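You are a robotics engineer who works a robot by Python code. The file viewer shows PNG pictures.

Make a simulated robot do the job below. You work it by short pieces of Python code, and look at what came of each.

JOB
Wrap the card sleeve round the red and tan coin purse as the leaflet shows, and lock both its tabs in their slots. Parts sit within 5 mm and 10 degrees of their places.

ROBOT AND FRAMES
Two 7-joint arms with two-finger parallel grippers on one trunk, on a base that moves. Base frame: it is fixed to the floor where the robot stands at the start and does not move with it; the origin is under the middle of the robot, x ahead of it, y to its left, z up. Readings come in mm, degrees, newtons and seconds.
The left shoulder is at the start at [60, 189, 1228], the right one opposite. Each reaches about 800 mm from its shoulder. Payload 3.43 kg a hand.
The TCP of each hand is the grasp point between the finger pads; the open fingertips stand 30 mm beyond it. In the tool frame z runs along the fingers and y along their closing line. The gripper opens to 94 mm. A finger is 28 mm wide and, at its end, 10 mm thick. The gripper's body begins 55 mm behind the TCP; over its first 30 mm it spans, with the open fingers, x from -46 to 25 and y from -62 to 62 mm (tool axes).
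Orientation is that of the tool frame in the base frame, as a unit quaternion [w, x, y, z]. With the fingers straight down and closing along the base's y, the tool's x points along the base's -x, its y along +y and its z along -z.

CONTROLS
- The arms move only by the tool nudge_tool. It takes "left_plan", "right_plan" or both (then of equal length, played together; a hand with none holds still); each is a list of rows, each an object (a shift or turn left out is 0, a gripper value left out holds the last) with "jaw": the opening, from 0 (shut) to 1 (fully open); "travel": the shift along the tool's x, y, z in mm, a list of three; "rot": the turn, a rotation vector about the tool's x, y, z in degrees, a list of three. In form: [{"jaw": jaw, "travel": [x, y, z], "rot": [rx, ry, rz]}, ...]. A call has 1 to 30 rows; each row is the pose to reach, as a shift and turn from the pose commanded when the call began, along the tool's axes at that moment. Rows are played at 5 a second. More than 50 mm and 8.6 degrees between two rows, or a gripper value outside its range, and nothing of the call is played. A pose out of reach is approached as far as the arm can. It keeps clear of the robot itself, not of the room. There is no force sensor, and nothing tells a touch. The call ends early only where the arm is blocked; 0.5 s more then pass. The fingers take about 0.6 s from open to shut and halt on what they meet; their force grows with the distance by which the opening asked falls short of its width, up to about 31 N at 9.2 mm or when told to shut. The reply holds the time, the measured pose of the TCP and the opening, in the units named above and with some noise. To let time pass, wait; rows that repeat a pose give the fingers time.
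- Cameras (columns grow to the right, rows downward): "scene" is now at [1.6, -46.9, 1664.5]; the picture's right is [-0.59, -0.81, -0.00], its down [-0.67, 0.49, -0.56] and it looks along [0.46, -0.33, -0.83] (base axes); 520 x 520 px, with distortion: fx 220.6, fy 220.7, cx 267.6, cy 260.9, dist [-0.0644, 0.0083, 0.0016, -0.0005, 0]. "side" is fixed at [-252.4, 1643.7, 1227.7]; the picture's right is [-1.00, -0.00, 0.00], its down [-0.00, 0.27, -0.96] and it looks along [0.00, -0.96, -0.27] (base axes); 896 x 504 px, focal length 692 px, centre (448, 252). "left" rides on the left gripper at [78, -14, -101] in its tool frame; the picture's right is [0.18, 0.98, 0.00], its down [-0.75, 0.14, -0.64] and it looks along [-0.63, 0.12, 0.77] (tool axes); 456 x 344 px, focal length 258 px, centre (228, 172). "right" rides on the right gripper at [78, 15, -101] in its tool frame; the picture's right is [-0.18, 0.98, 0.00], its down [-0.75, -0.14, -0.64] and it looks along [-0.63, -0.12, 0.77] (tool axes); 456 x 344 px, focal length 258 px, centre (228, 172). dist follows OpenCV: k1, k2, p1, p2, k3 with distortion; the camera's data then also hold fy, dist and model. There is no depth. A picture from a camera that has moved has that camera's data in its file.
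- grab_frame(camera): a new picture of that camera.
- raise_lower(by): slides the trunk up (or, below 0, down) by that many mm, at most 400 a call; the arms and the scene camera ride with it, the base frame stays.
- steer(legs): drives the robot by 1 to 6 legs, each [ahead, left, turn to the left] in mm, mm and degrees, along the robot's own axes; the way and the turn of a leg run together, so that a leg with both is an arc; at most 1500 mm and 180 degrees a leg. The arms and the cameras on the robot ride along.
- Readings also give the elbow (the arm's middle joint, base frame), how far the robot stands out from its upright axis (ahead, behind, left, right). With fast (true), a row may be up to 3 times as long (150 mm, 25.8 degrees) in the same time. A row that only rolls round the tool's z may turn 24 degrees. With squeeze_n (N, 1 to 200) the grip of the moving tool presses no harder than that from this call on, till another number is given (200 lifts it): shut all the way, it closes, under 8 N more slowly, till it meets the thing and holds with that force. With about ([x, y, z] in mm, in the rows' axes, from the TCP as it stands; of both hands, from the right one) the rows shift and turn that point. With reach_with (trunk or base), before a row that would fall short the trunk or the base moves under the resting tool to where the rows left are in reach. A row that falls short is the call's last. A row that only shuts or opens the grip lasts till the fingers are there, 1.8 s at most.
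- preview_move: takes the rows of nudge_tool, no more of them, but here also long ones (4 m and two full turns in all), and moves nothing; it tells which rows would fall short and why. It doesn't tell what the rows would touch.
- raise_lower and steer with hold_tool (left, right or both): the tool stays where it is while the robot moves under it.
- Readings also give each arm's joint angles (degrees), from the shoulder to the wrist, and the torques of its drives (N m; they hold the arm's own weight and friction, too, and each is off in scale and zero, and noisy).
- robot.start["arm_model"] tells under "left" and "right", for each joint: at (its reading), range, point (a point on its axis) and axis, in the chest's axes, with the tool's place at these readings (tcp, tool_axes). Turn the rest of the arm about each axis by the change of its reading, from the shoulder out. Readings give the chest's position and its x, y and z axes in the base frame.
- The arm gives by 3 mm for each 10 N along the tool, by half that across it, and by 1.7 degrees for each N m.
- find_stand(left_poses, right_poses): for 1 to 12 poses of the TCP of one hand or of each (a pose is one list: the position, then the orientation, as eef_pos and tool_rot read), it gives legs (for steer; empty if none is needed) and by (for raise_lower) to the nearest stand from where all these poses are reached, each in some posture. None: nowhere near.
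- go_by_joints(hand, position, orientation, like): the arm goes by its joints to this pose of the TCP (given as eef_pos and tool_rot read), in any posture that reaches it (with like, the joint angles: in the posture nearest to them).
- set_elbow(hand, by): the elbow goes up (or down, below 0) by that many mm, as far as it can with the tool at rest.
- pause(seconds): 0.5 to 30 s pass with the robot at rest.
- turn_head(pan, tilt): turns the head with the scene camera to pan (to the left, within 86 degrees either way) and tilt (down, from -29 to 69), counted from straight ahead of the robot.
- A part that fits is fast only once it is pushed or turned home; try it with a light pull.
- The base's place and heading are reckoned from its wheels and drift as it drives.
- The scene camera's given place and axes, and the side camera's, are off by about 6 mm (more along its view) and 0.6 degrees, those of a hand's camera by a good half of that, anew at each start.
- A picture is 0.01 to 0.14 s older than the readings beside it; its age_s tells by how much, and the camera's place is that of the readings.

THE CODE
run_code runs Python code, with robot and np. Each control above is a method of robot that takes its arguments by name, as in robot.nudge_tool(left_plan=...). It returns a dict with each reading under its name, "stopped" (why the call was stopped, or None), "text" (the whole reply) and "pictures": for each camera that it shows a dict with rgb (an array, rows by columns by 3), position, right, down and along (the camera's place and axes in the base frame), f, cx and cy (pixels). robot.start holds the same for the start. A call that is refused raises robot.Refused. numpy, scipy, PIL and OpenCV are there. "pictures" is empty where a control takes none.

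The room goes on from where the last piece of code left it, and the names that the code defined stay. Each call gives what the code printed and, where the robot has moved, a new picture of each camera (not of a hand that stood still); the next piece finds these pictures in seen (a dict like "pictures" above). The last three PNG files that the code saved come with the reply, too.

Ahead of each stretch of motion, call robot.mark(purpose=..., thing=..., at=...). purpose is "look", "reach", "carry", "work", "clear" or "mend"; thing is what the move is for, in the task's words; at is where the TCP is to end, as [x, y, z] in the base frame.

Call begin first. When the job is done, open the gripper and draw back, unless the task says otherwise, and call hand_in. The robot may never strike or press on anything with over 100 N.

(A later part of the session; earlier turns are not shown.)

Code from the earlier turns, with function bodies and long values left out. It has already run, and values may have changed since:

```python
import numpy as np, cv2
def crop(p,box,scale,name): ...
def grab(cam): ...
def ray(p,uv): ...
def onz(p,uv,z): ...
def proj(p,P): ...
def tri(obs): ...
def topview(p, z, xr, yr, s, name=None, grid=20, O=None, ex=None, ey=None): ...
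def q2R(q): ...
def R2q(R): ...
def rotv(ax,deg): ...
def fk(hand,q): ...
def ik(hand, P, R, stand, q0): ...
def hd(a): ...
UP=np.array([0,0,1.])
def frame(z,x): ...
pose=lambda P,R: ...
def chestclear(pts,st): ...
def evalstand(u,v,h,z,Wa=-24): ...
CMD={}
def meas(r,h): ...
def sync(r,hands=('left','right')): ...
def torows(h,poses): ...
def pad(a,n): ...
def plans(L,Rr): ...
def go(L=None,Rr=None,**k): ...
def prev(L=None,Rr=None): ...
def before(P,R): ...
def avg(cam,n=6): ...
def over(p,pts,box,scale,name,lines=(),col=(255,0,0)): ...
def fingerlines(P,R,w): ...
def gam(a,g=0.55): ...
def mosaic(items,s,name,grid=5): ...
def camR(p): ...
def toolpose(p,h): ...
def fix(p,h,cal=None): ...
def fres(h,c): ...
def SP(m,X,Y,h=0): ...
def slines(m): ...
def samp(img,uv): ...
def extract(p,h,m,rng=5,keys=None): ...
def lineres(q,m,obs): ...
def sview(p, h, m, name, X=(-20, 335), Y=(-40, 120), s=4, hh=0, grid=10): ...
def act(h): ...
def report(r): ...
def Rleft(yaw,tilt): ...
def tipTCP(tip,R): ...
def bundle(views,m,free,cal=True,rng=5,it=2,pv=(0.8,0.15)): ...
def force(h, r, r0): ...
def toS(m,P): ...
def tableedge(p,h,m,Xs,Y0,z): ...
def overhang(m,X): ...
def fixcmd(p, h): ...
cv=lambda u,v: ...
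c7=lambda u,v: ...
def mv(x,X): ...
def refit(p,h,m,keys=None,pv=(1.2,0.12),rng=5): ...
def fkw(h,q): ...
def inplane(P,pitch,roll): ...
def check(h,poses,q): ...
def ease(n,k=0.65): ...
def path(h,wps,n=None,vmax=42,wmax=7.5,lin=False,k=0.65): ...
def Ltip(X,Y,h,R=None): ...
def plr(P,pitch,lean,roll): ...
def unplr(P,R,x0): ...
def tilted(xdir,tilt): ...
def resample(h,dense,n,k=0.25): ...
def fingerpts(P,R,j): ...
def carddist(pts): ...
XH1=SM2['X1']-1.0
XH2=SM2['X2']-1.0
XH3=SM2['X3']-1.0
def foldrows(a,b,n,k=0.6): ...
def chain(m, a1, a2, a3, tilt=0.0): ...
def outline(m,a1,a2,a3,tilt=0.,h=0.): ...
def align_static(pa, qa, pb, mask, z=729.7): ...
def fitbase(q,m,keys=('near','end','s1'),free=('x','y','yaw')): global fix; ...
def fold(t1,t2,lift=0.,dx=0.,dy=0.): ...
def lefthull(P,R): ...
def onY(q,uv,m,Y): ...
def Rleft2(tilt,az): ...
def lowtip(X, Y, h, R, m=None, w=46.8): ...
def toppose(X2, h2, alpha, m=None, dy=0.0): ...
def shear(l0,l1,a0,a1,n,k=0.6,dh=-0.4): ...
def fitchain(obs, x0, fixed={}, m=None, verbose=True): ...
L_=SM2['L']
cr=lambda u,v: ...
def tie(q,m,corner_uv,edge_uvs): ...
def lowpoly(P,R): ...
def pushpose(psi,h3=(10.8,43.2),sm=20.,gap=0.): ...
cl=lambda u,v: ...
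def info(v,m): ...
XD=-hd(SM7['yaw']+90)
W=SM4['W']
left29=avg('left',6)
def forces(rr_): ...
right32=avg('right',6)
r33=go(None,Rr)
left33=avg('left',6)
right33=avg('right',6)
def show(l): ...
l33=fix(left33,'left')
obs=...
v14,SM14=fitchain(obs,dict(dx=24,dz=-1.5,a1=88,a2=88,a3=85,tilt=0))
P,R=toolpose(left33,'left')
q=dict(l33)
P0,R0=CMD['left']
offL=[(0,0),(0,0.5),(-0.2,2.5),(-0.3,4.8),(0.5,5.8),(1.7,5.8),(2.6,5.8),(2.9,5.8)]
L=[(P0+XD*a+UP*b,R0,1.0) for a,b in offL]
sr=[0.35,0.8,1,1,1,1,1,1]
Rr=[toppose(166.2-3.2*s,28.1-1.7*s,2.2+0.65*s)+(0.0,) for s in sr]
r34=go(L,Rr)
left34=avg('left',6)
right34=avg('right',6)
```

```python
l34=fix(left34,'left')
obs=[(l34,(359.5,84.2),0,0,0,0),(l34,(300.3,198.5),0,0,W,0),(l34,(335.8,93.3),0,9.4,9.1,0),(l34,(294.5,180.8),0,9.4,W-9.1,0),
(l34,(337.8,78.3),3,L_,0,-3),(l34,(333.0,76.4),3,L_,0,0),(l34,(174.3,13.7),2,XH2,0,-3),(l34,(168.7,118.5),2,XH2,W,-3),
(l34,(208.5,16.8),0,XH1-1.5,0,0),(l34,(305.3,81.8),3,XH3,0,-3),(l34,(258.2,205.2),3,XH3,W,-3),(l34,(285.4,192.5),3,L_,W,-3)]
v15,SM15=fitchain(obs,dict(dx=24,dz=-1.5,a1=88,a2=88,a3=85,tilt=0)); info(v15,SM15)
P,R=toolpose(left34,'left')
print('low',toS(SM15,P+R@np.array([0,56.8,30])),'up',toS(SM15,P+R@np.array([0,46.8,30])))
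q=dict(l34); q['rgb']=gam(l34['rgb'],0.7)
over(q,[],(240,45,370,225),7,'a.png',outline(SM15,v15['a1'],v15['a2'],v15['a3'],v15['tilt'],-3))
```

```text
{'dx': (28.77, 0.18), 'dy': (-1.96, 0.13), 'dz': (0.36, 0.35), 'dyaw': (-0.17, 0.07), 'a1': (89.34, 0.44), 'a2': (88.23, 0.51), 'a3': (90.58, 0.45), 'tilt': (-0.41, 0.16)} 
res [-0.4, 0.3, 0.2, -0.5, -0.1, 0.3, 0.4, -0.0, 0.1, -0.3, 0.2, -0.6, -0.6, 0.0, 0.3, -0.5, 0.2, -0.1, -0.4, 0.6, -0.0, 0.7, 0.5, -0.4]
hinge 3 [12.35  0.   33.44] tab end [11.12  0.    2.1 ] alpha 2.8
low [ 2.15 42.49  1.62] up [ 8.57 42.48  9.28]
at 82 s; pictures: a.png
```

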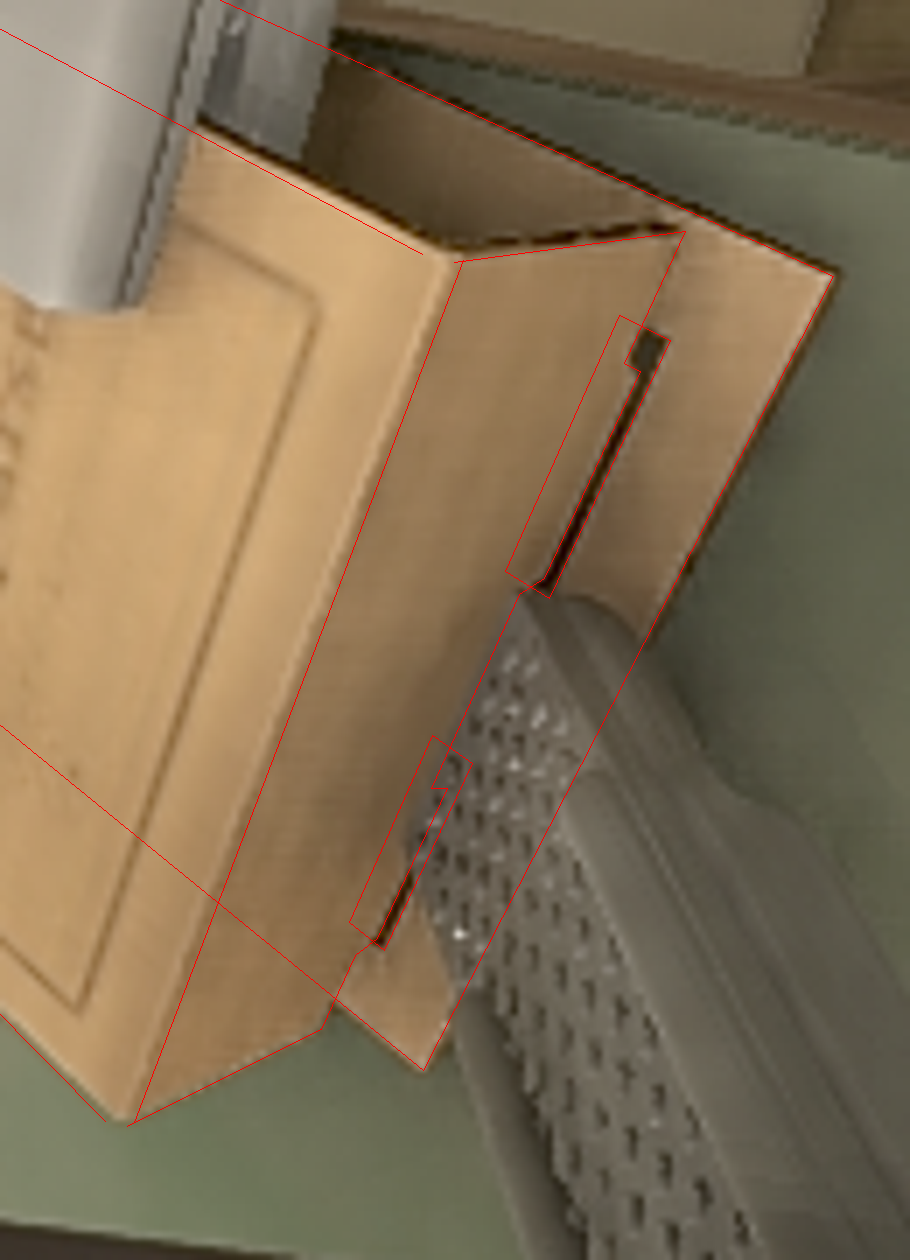

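```python
P0,R0=CMD['left']
offL=[(0.6,-0.2),(1.0,-1.0),(1.1,-2.3),(1.2,-3.5)]+[(1.2,-3.5)]*4
L=[(P0+XD*a+UP*b,R0,1.0) for a,b in offL]
sr=[0,0,0.05,0.2,0.45,0.7,0.9,1.0]
Rr=[toppose(163.0-0.2*s,26.4+1.3*s,2.85+(-0.6-2.85)*s)+(0.0,) for s in sr]
robot.mark(purpose='work',thing='card sleeve: both tabs into their slots',at=[float(x) for x in Rr[-1][0]])
r35=go(L,Rr)
forces(r35)
left35=avg('left',6); right35=avg('right',6)
show(left35)
mosaic([(gam(right34['rgb'],0.6),(255,115,310,205)),(gam(right35['rgb'],0.6),(255,115,310,205))],12,'c.png')
```

```text
t 83.4 stopped None chest [21.4, -128.2, 1113.9]
  left [ 409.53 -415.68  796.11] err [ 1.88 -1.18  3.01] rot err [-0.01, 0.21, 0.2] w 93.5 
     q [-21.0, 56.6, 40.2, 54.6, 81.4, 47.9, -51.7] tau [0.27, -13.66, -6.85, -2.74, 0.91, 0.28, 0.02]
  right [ 343.03 -415.92  762.06] err [0.67 2.04 2.57] rot err [0.53, -0.65, -0.03] w 1.7 
     q [-20.0, 66.6, 78.8, 54.4, 25.6, -108.3, -81.5] tau [-1.11, -7.23, -0.13, 1.64, -0.07, 0.27, -0.12]
left X -2.0 Y 0.1 Z 2.8
right X 2.2 Y 1.5 Z 4.5
at 83 s; pictures: scene, right, side, a.png, b.png, c.png
```

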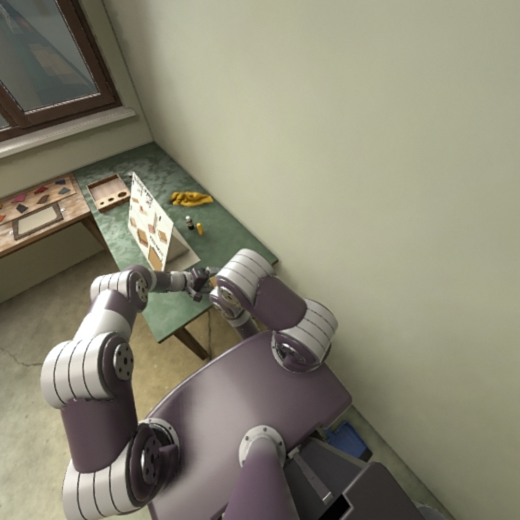

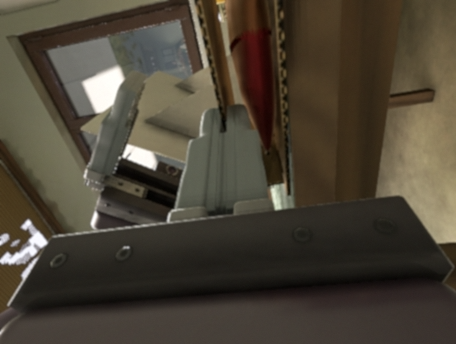

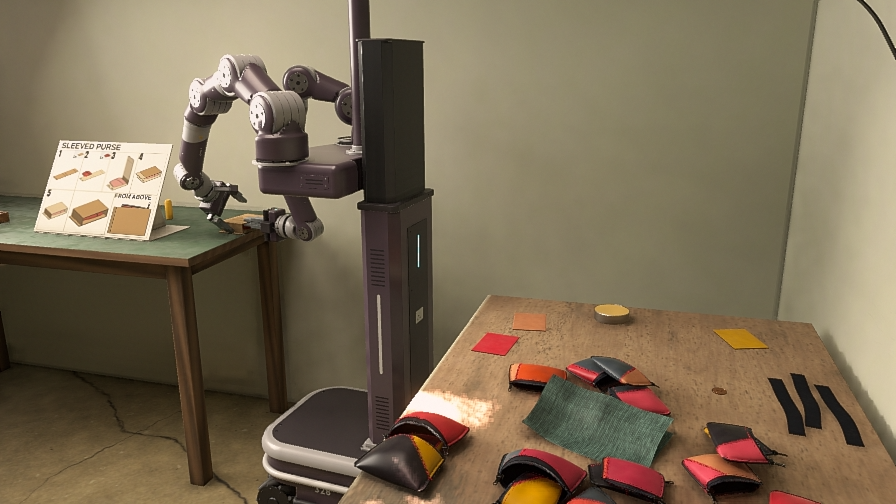

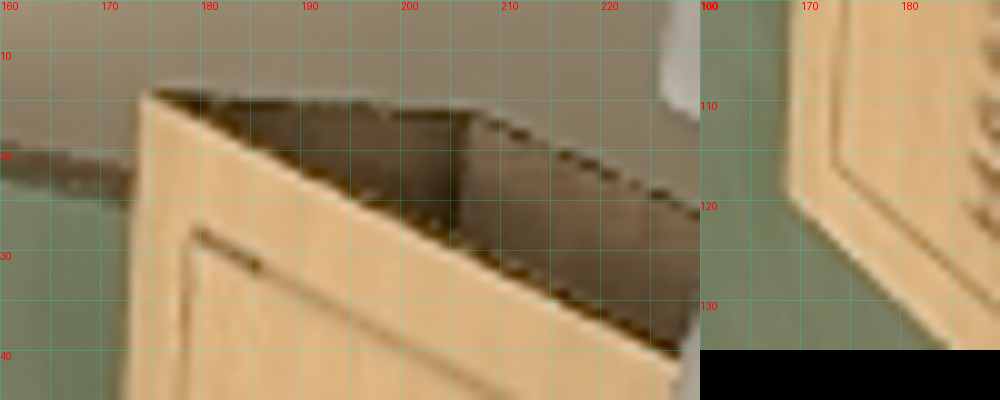

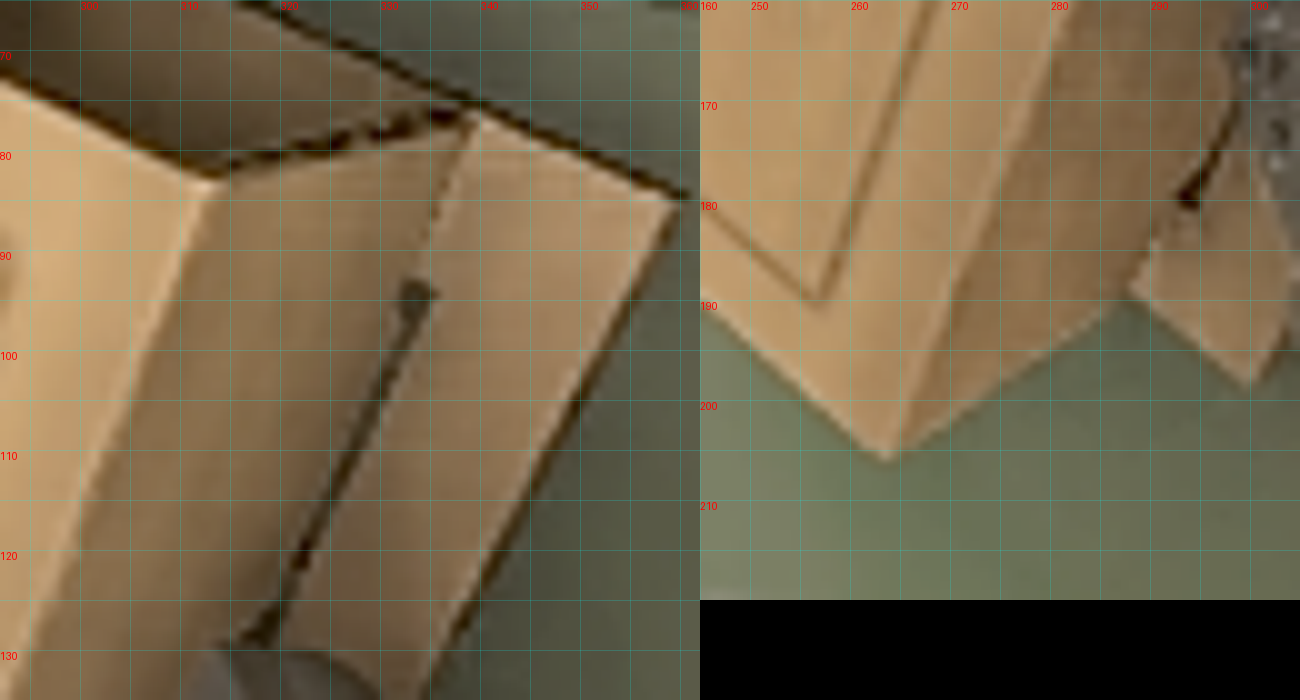

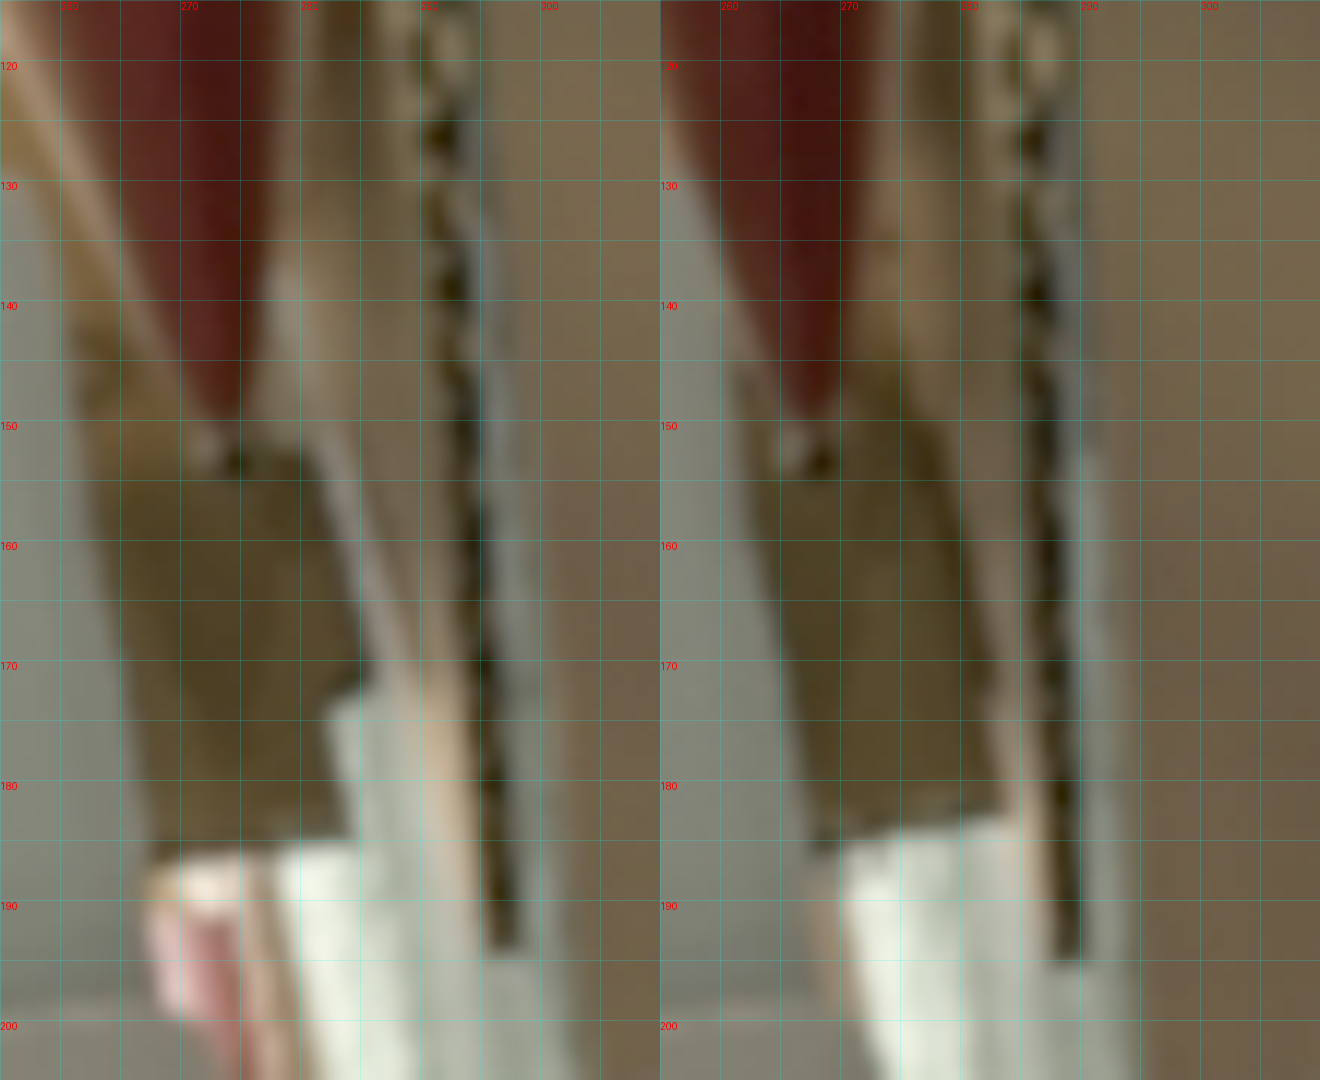

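```python
l35=fix(left35,'left')
obs=[(l35,(359.8,85.0),0,0,0,0),(l35,(300.2,198.8),0,0,W,0),(l35,(336.0,94.1),0,9.4,9.1,0),(l35,(294.5,181.3),0,9.4,W-9.1,0),
(l35,(339.6,77.3),3,L_,0,-3),(l35,(334.8,75.4),3,L_,0,0),(l35,(174.1,14.0),2,XH2,0,-3),(l35,(168.3,119.6),2,XH2,W,-3),
(l35,(207.5,16.6),0,XH1-1.5,0,0),(l35,(314.2,83.5),3,XH3,0,-3),(l35,(264.7,206.0),3,XH3,W,-3),(l35,(287.2,190.0),3,L_,W,-3)]
v16,SM16=fitchain(obs,dict(dx=24,dz=-1.5,a1=88,a2=88,a3=85,tilt=0)); info(v16,SM16)
P,R=toolpose(left35,'left')
print('low',toS(SM16,P+R@np.array([0,56.8,30])),'up',toS(SM16,P+R@np.array([0,46.8,30])))
q=dict(l35); q['rgb']=gam(l35['rgb'],0.7)
over(q,[],(240,45,370,225),7,'a.png',outline(SM16,v16['a1'],v16['a2'],v16['a3'],v16['tilt'],-3))
crop(q,(240,45,370,225),7,'b.png')
```

```text
{'dx': (29.96, 0.17), 'dy': (-0.22, 0.14), 'dz': (-0.66, 0.35), 'dyaw': (-0.32, 0.07), 'a1': (92.79, 0.42), 'a2': (86.62, 0.49), 'a3': (95.42, 0.43), 'tilt': (0.2, 0.16)} 
res [-0.3, 0.2, 0.2, -0.2, -0.0, 0.1, 0.2, 0.1, 0.2, -0.3, 0.0, -0.5, -0.3, 0.1, 0.4, -0.3, 0.0, -0.1, -0.1, 0.5, -0.4, 0.3, 0.4, -0.3]
hinge 3 [10.07 -0.   29.65] tab end [12.83 -0.   -1.59] alpha 0.4
low [ 2.48 42.34  1.25] up [ 8.89 42.38  8.92]
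at 83 s; pictures: a.png, b.png
```

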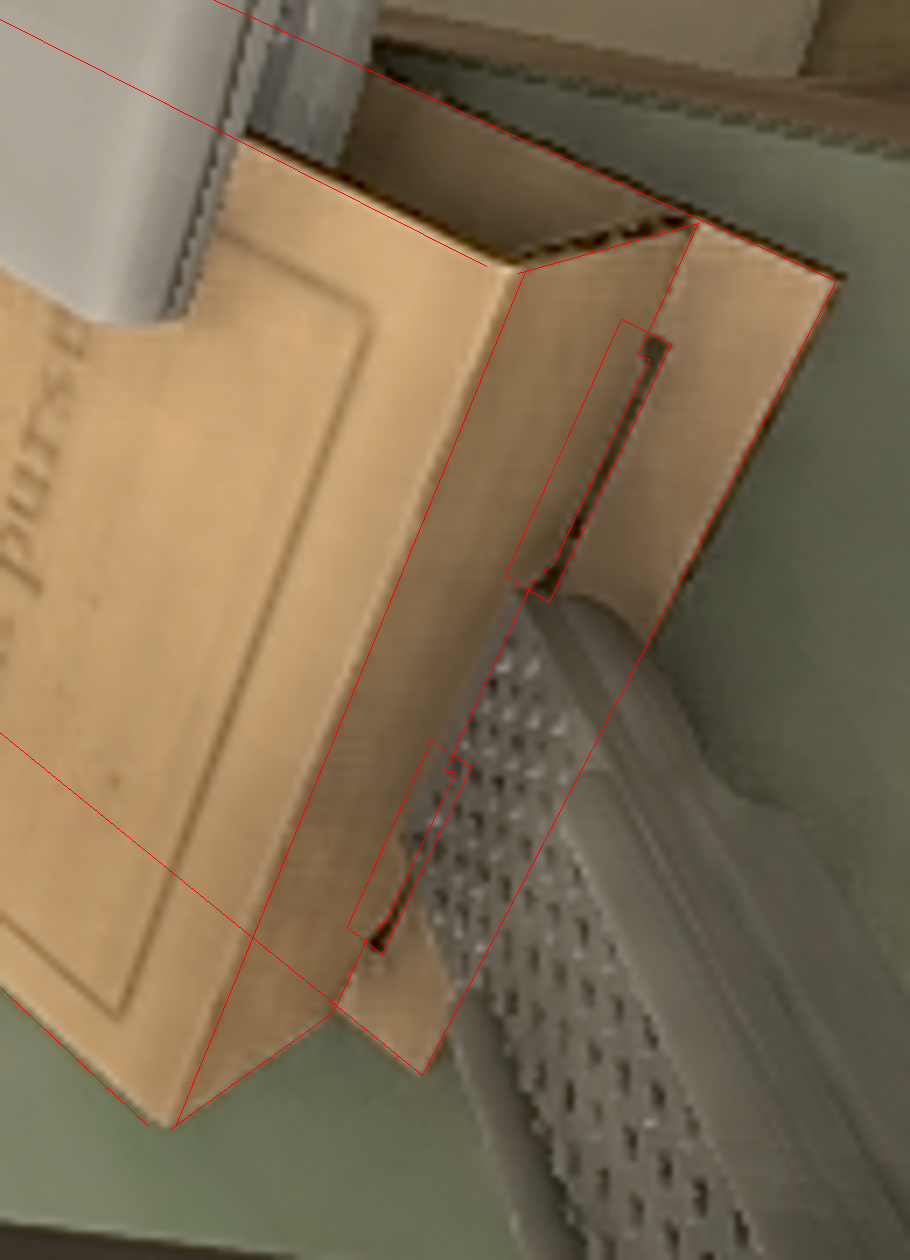

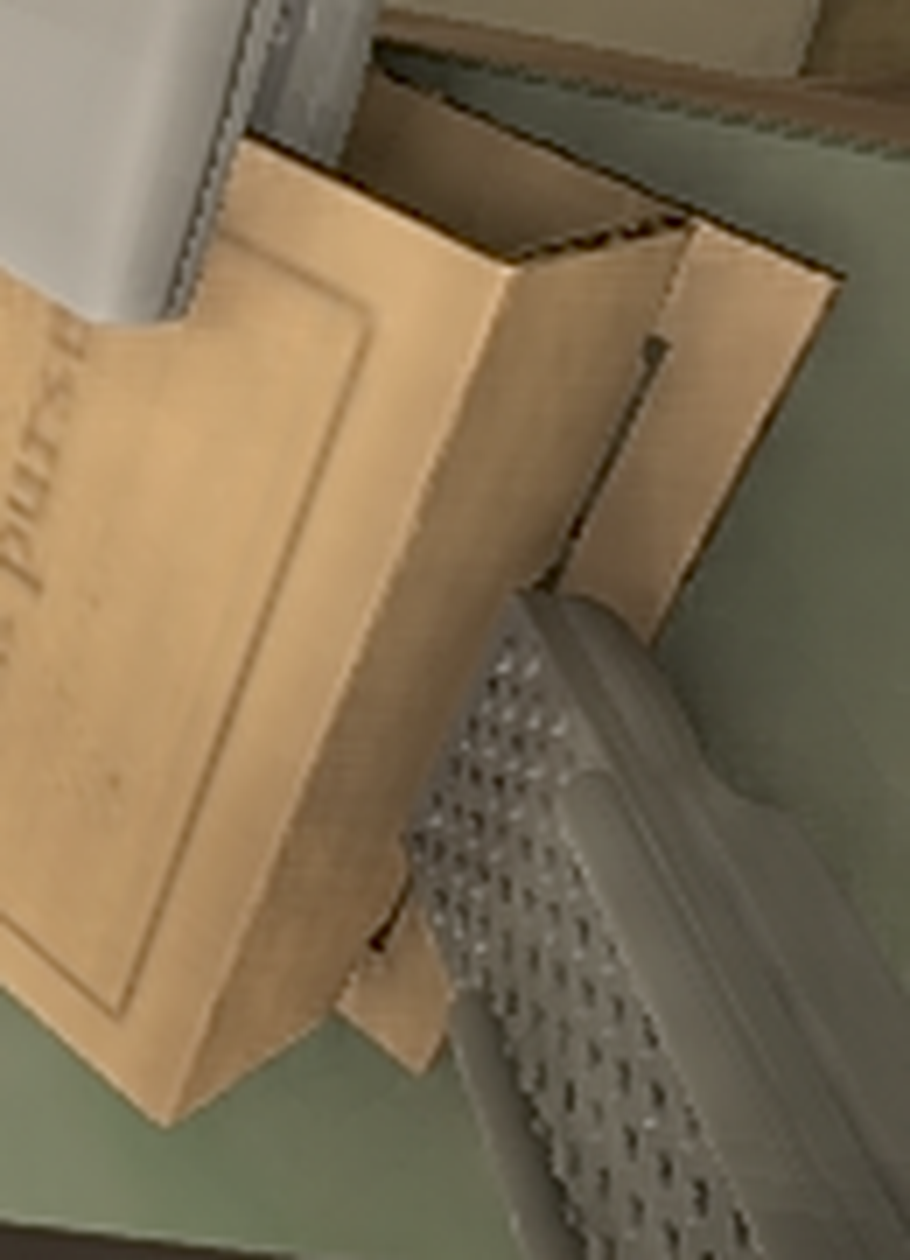

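```python
P0,R0=CMD['left']
n=6
L=[(P0-UP*1.0*min(1,(i+1)/2),R0,1.0) for i in range(n)]
Rr=[toppose(162.8+1.8*min(1,s*2.2),27.7,-0.6-2.2*s)+(0.0,) for s in ease(n,0.7)]
robot.mark(purpose='work',thing='card sleeve: press both tabs home',at=[float(x) for x in Rr[-1][0]])
r36=go(L,Rr)
forces(r36)
left36=avg('left',6); right36=avg('right',6)
show(left36)
mosaic([(gam(right35['rgb'],0.6),(255,115,310,205)),(gam(right36['rgb'],0.6),(255,115,310,205))],12,'c.png')
```

```text
t 84.7 stopped None chest [20.8, -126.9, 1115.0]
  left [ 410.57 -415.59  795.54] err [ 2.93 -1.08  3.43] rot err [-0.07, 0.47, 0.31] w 93.4 
     q [-21.0, 57.1, 39.9, 54.3, 81.2, 48.1, -51.3] tau [1.35, -13.74, -7.58, -3.17, 0.74, -0.16, -0.11]
  right [ 341.7  -415.11  761.8 ] err [0.15 4.57 5.62] rot err [1.1, -1.83, 0.33] w 2.1 
     q [-19.4, 67.8, 78.3, 53.6, 24.8, -109.0, -82.9] tau [1.72, -3.17, 2.98, 3.19, 0.96, 2.45, -0.71]
left X -1.0 Y -2.1 Z 3.6
right X -5.7 Y 0.8 Z 14.1
at 85 s; pictures: scene, side, a.png, b.png, c.png
```

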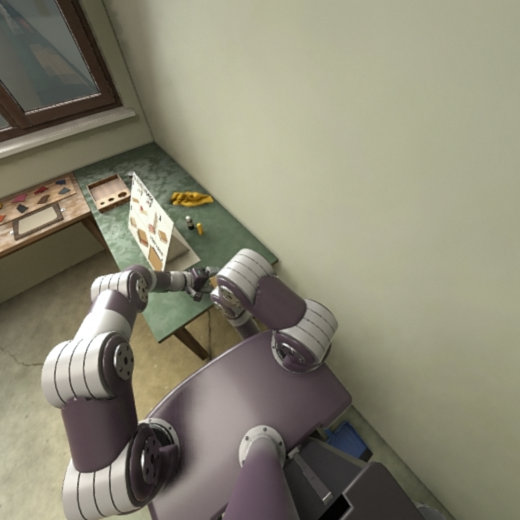

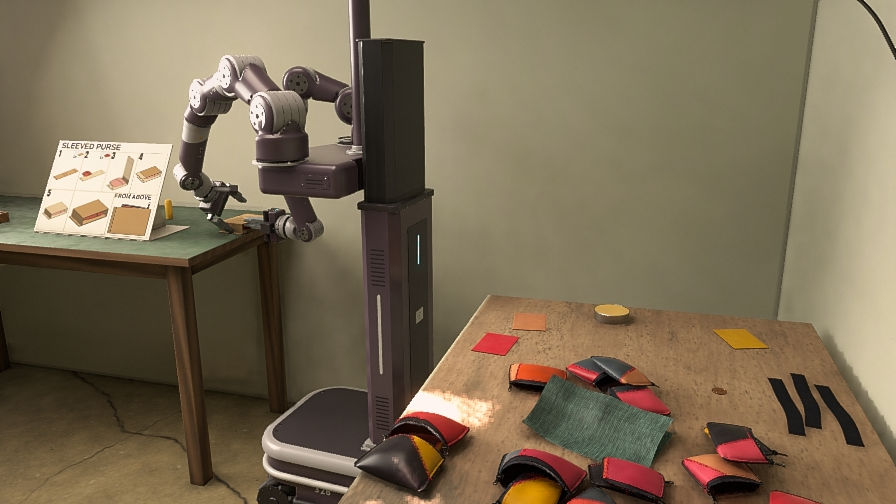

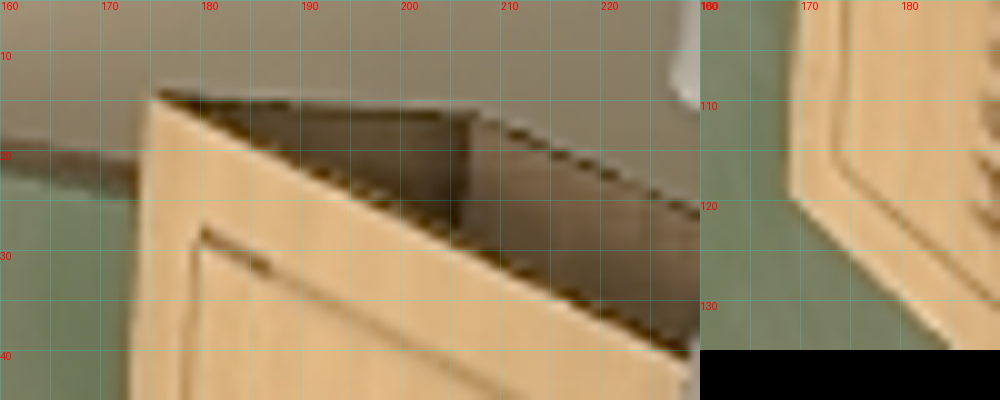

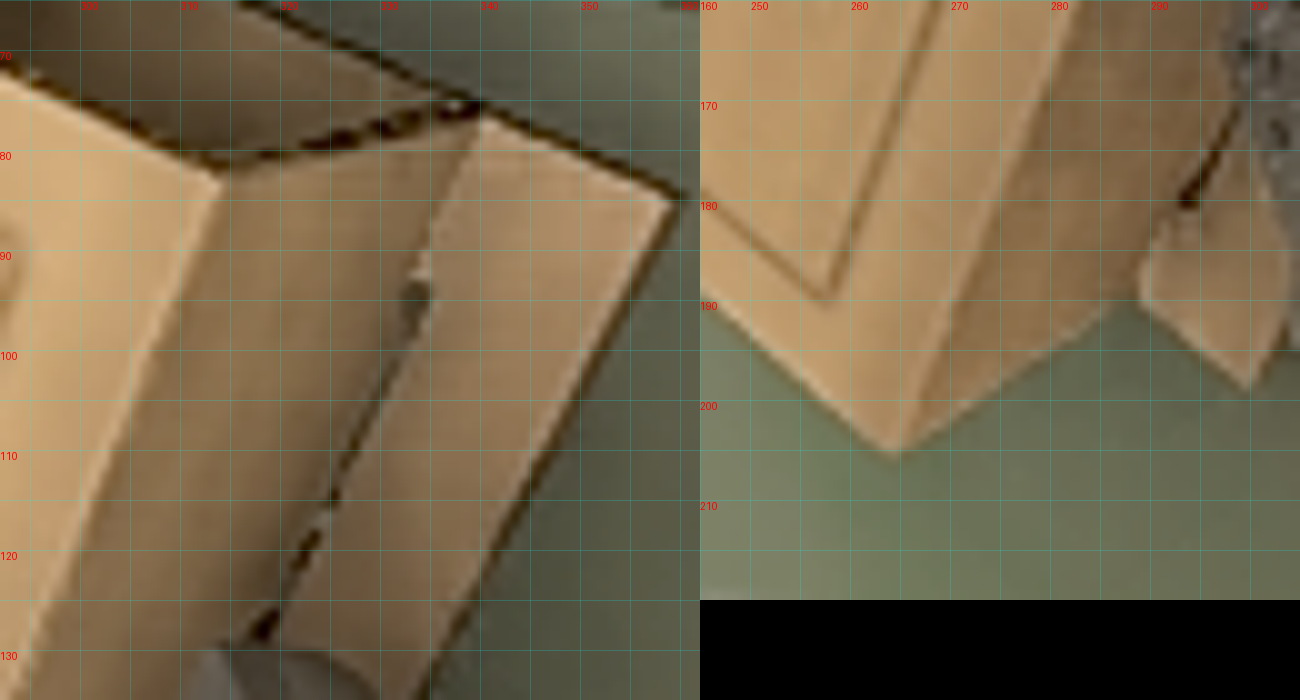

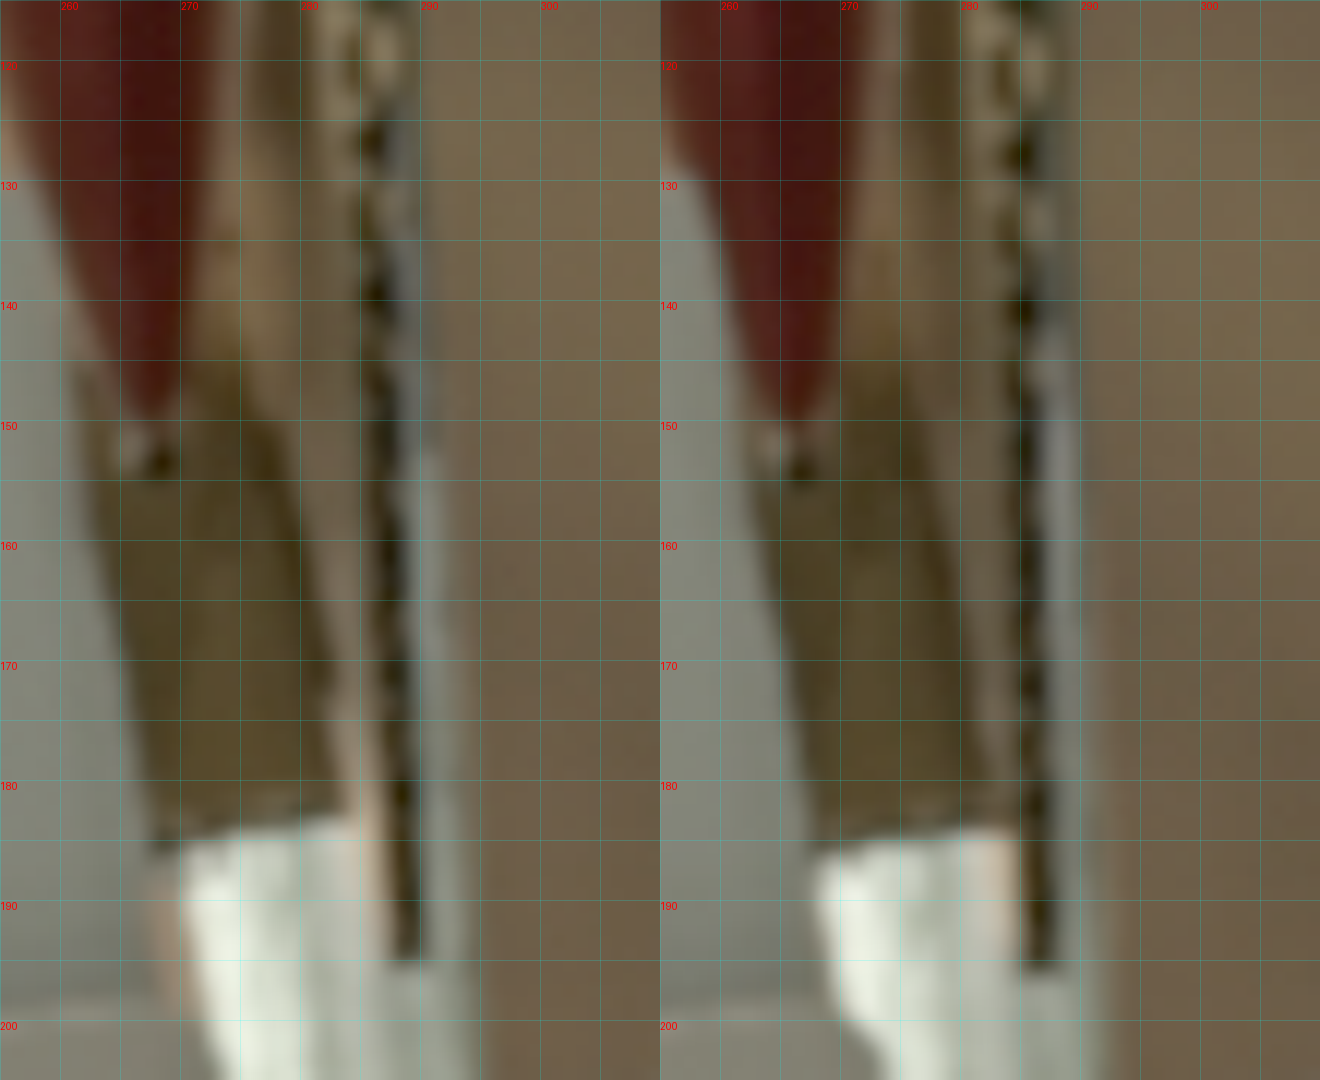

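```python
l36=fix(left36,'left')
obs=[(l36,(359.7,85.0),0,0,0,0),(l36,(300.1,199.1),0,0,W,0),(l36,(335.7,94.0),0,9.4,9.1,0),(l36,(294.4,181.3),0,9.4,W-9.1,0),
(l36,(340.3,76.8),3,L_,0,-3),(l36,(335.5,74.9),3,L_,0,0),(l36,(174.5,14.0),2,XH2,0,-3),(l36,(168.6,119.7),2,XH2,W,-3),
(l36,(207.7,16.6),0,XH1-1.5,0,0),(l36,(315.2,83.2),3,XH3,0,-3),(l36,(265.4,205.6),3,XH3,W,-3),(l36,(288.0,189.8),3,L_,W,-3)]
v17,SM17=fitchain(obs,dict(dx=24,dz=-1.5,a1=88,a2=88,a3=85,tilt=0)); info(v17,SM17)
P,R=toolpose(left36,'left')
print('low',toS(SM17,P+R@np.array([0,56.8,30])),'up',toS(SM17,P+R@np.array([0,46.8,30])))
q=dict(l36); q['rgb']=gam(l36['rgb'],0.7)
over(q,[],(240,45,370,225),7,'a.png',outline(SM17,v17['a1'],v17['a2'],v17['a3'],v17['tilt'],-3))
mosaic([(gam(x['rgb'],0.7),b) for x,b in ((left29,(308,62,332,96)),(left35,(325,67,349,101)),(left36,(325,67,349,101)))],18,'b.png')
crop(gam(right36['rgb'],0.7),(170,0,400,210),5,'c.png')
```

```text
{'dx': (29.75, 0.18), 'dy': (0.34, 0.13), 'dz': (-0.97, 0.35), 'dyaw': (-0.12, 0.07), 'a1': (93.08, 0.42), 'a2': (86.77, 0.5), 'a3': (95.33, 0.43), 'tilt': (0.15, 0.16)} 
res [-0.3, 0.0, 0.0, -0.3, 0.2, 0.1, 0.1, 0.3, 0.2, -0.1, 0.0, -0.3, -0.3, 0.2, 0.2, -0.3, 0.1, 0.1, 0.0, 0.3, -0.3, 0.4, 0.2, -0.4]
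hinge 3 [ 9.95 -0.   28.72] tab end [12.86 -0.   -2.52] alpha -0.0
low [ 2.5  42.44  0.96] up [ 8.89 42.5   8.64]
at 85 s; pictures: a.png, b.png, c.png
```

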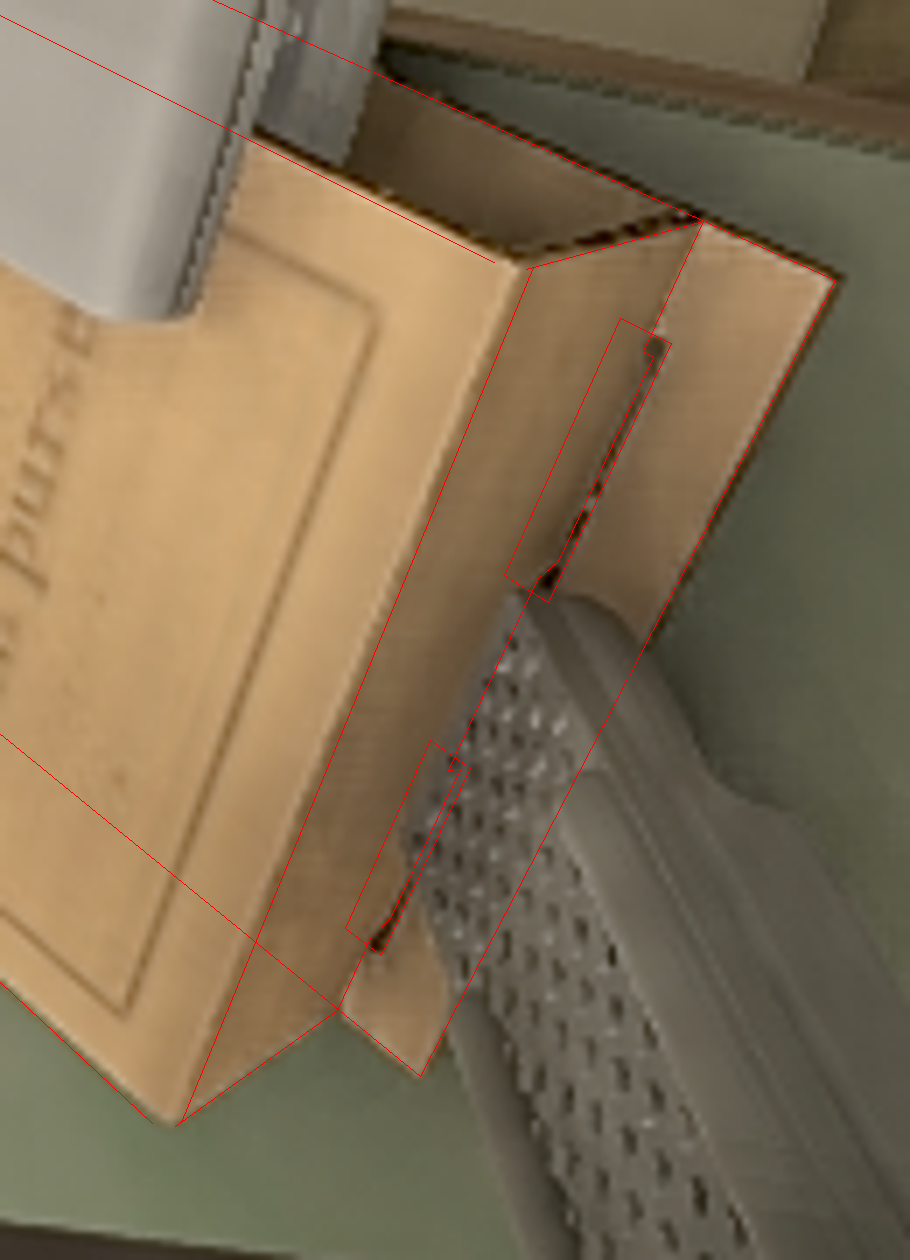

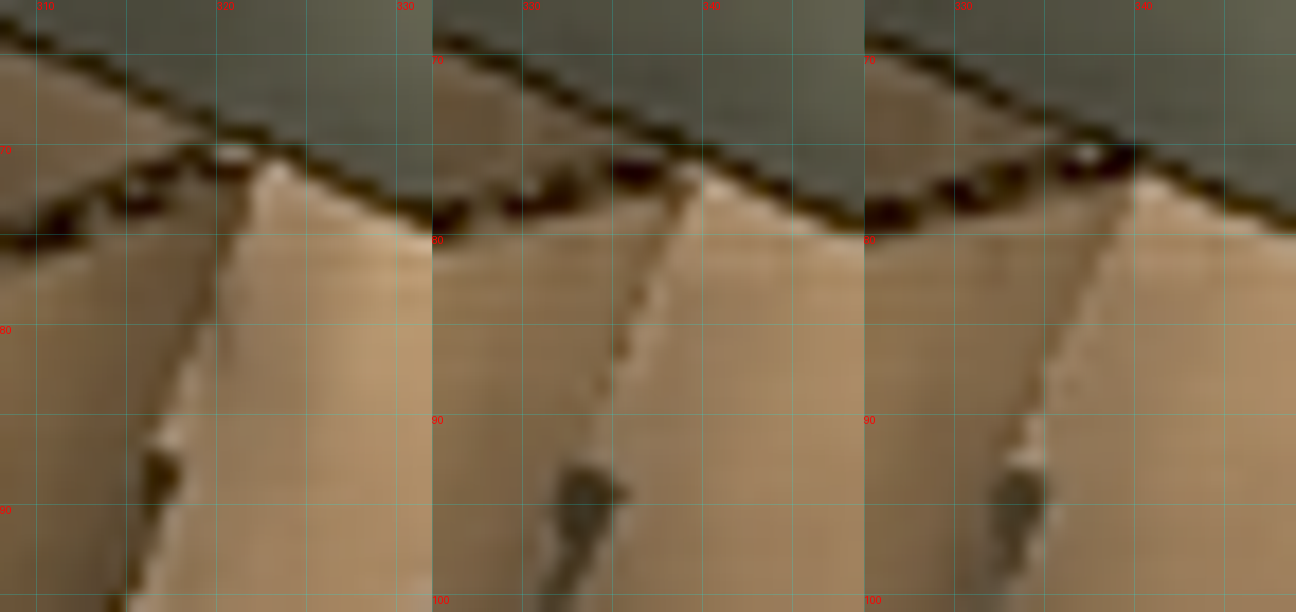

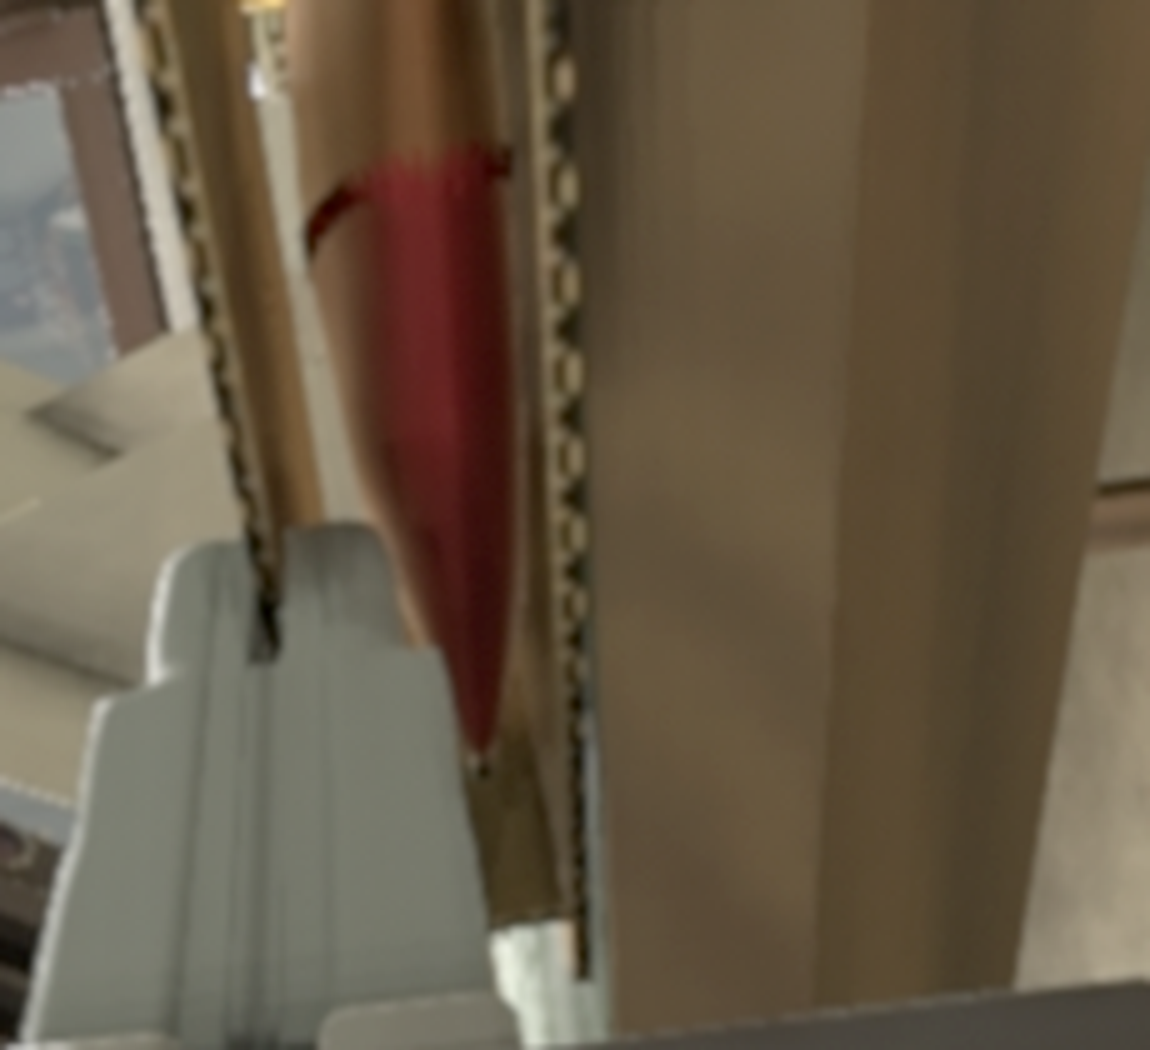

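```python
Rr=[toppose(164.6-1.3*min(1,s*1.6),27.7+0.3*s,-2.8+(1.5+2.8)*s)+(0.0,) for s in ease(6,0.7)]
robot.mark(purpose='work',thing='card sleeve: light pull to check the tabs',at=[float(x) for x in Rr[-1][0]])
r37=go(None,Rr)
forces(r37)
left37=avg('left',6); right37=avg('right',6)
show(left37)
mosaic([(gam(right36['rgb'],0.6),(255,115,310,205)),(gam(right37['rgb'],0.6),(255,115,310,205))],12,'c.png')
```

```text
t 86.1 stopped None chest [21.7, -128.4, 1113.4]
  left [ 410.2  -415.01  796.28] err [ 2.56 -0.51  4.17] rot err [0.13, 0.51, 0.19] w 93.3 
     q [-21.0, 56.8, 39.9, 54.5, 81.0, 48.1, -51.2] tau [1.42, -13.36, -7.45, -3.41, 0.97, -0.23, -0.12]
  right [ 342.94 -417.54  764.31] err [0.8  0.89 1.35] rot err [-0.19, -0.26, 0.06] w 1.7 
     q [-19.5, 65.8, 79.1, 55.0, 25.0, -108.3, -80.3] tau [-1.04, -8.16, -0.56, 0.88, 0.1, -1.01, 0.18]
left X -1.7 Y -3.2 Z 5.0
right X 1.9 Y 2.7 Z -0.5
at 86 s; pictures: scene, side, a.png, b.png, c.png
```

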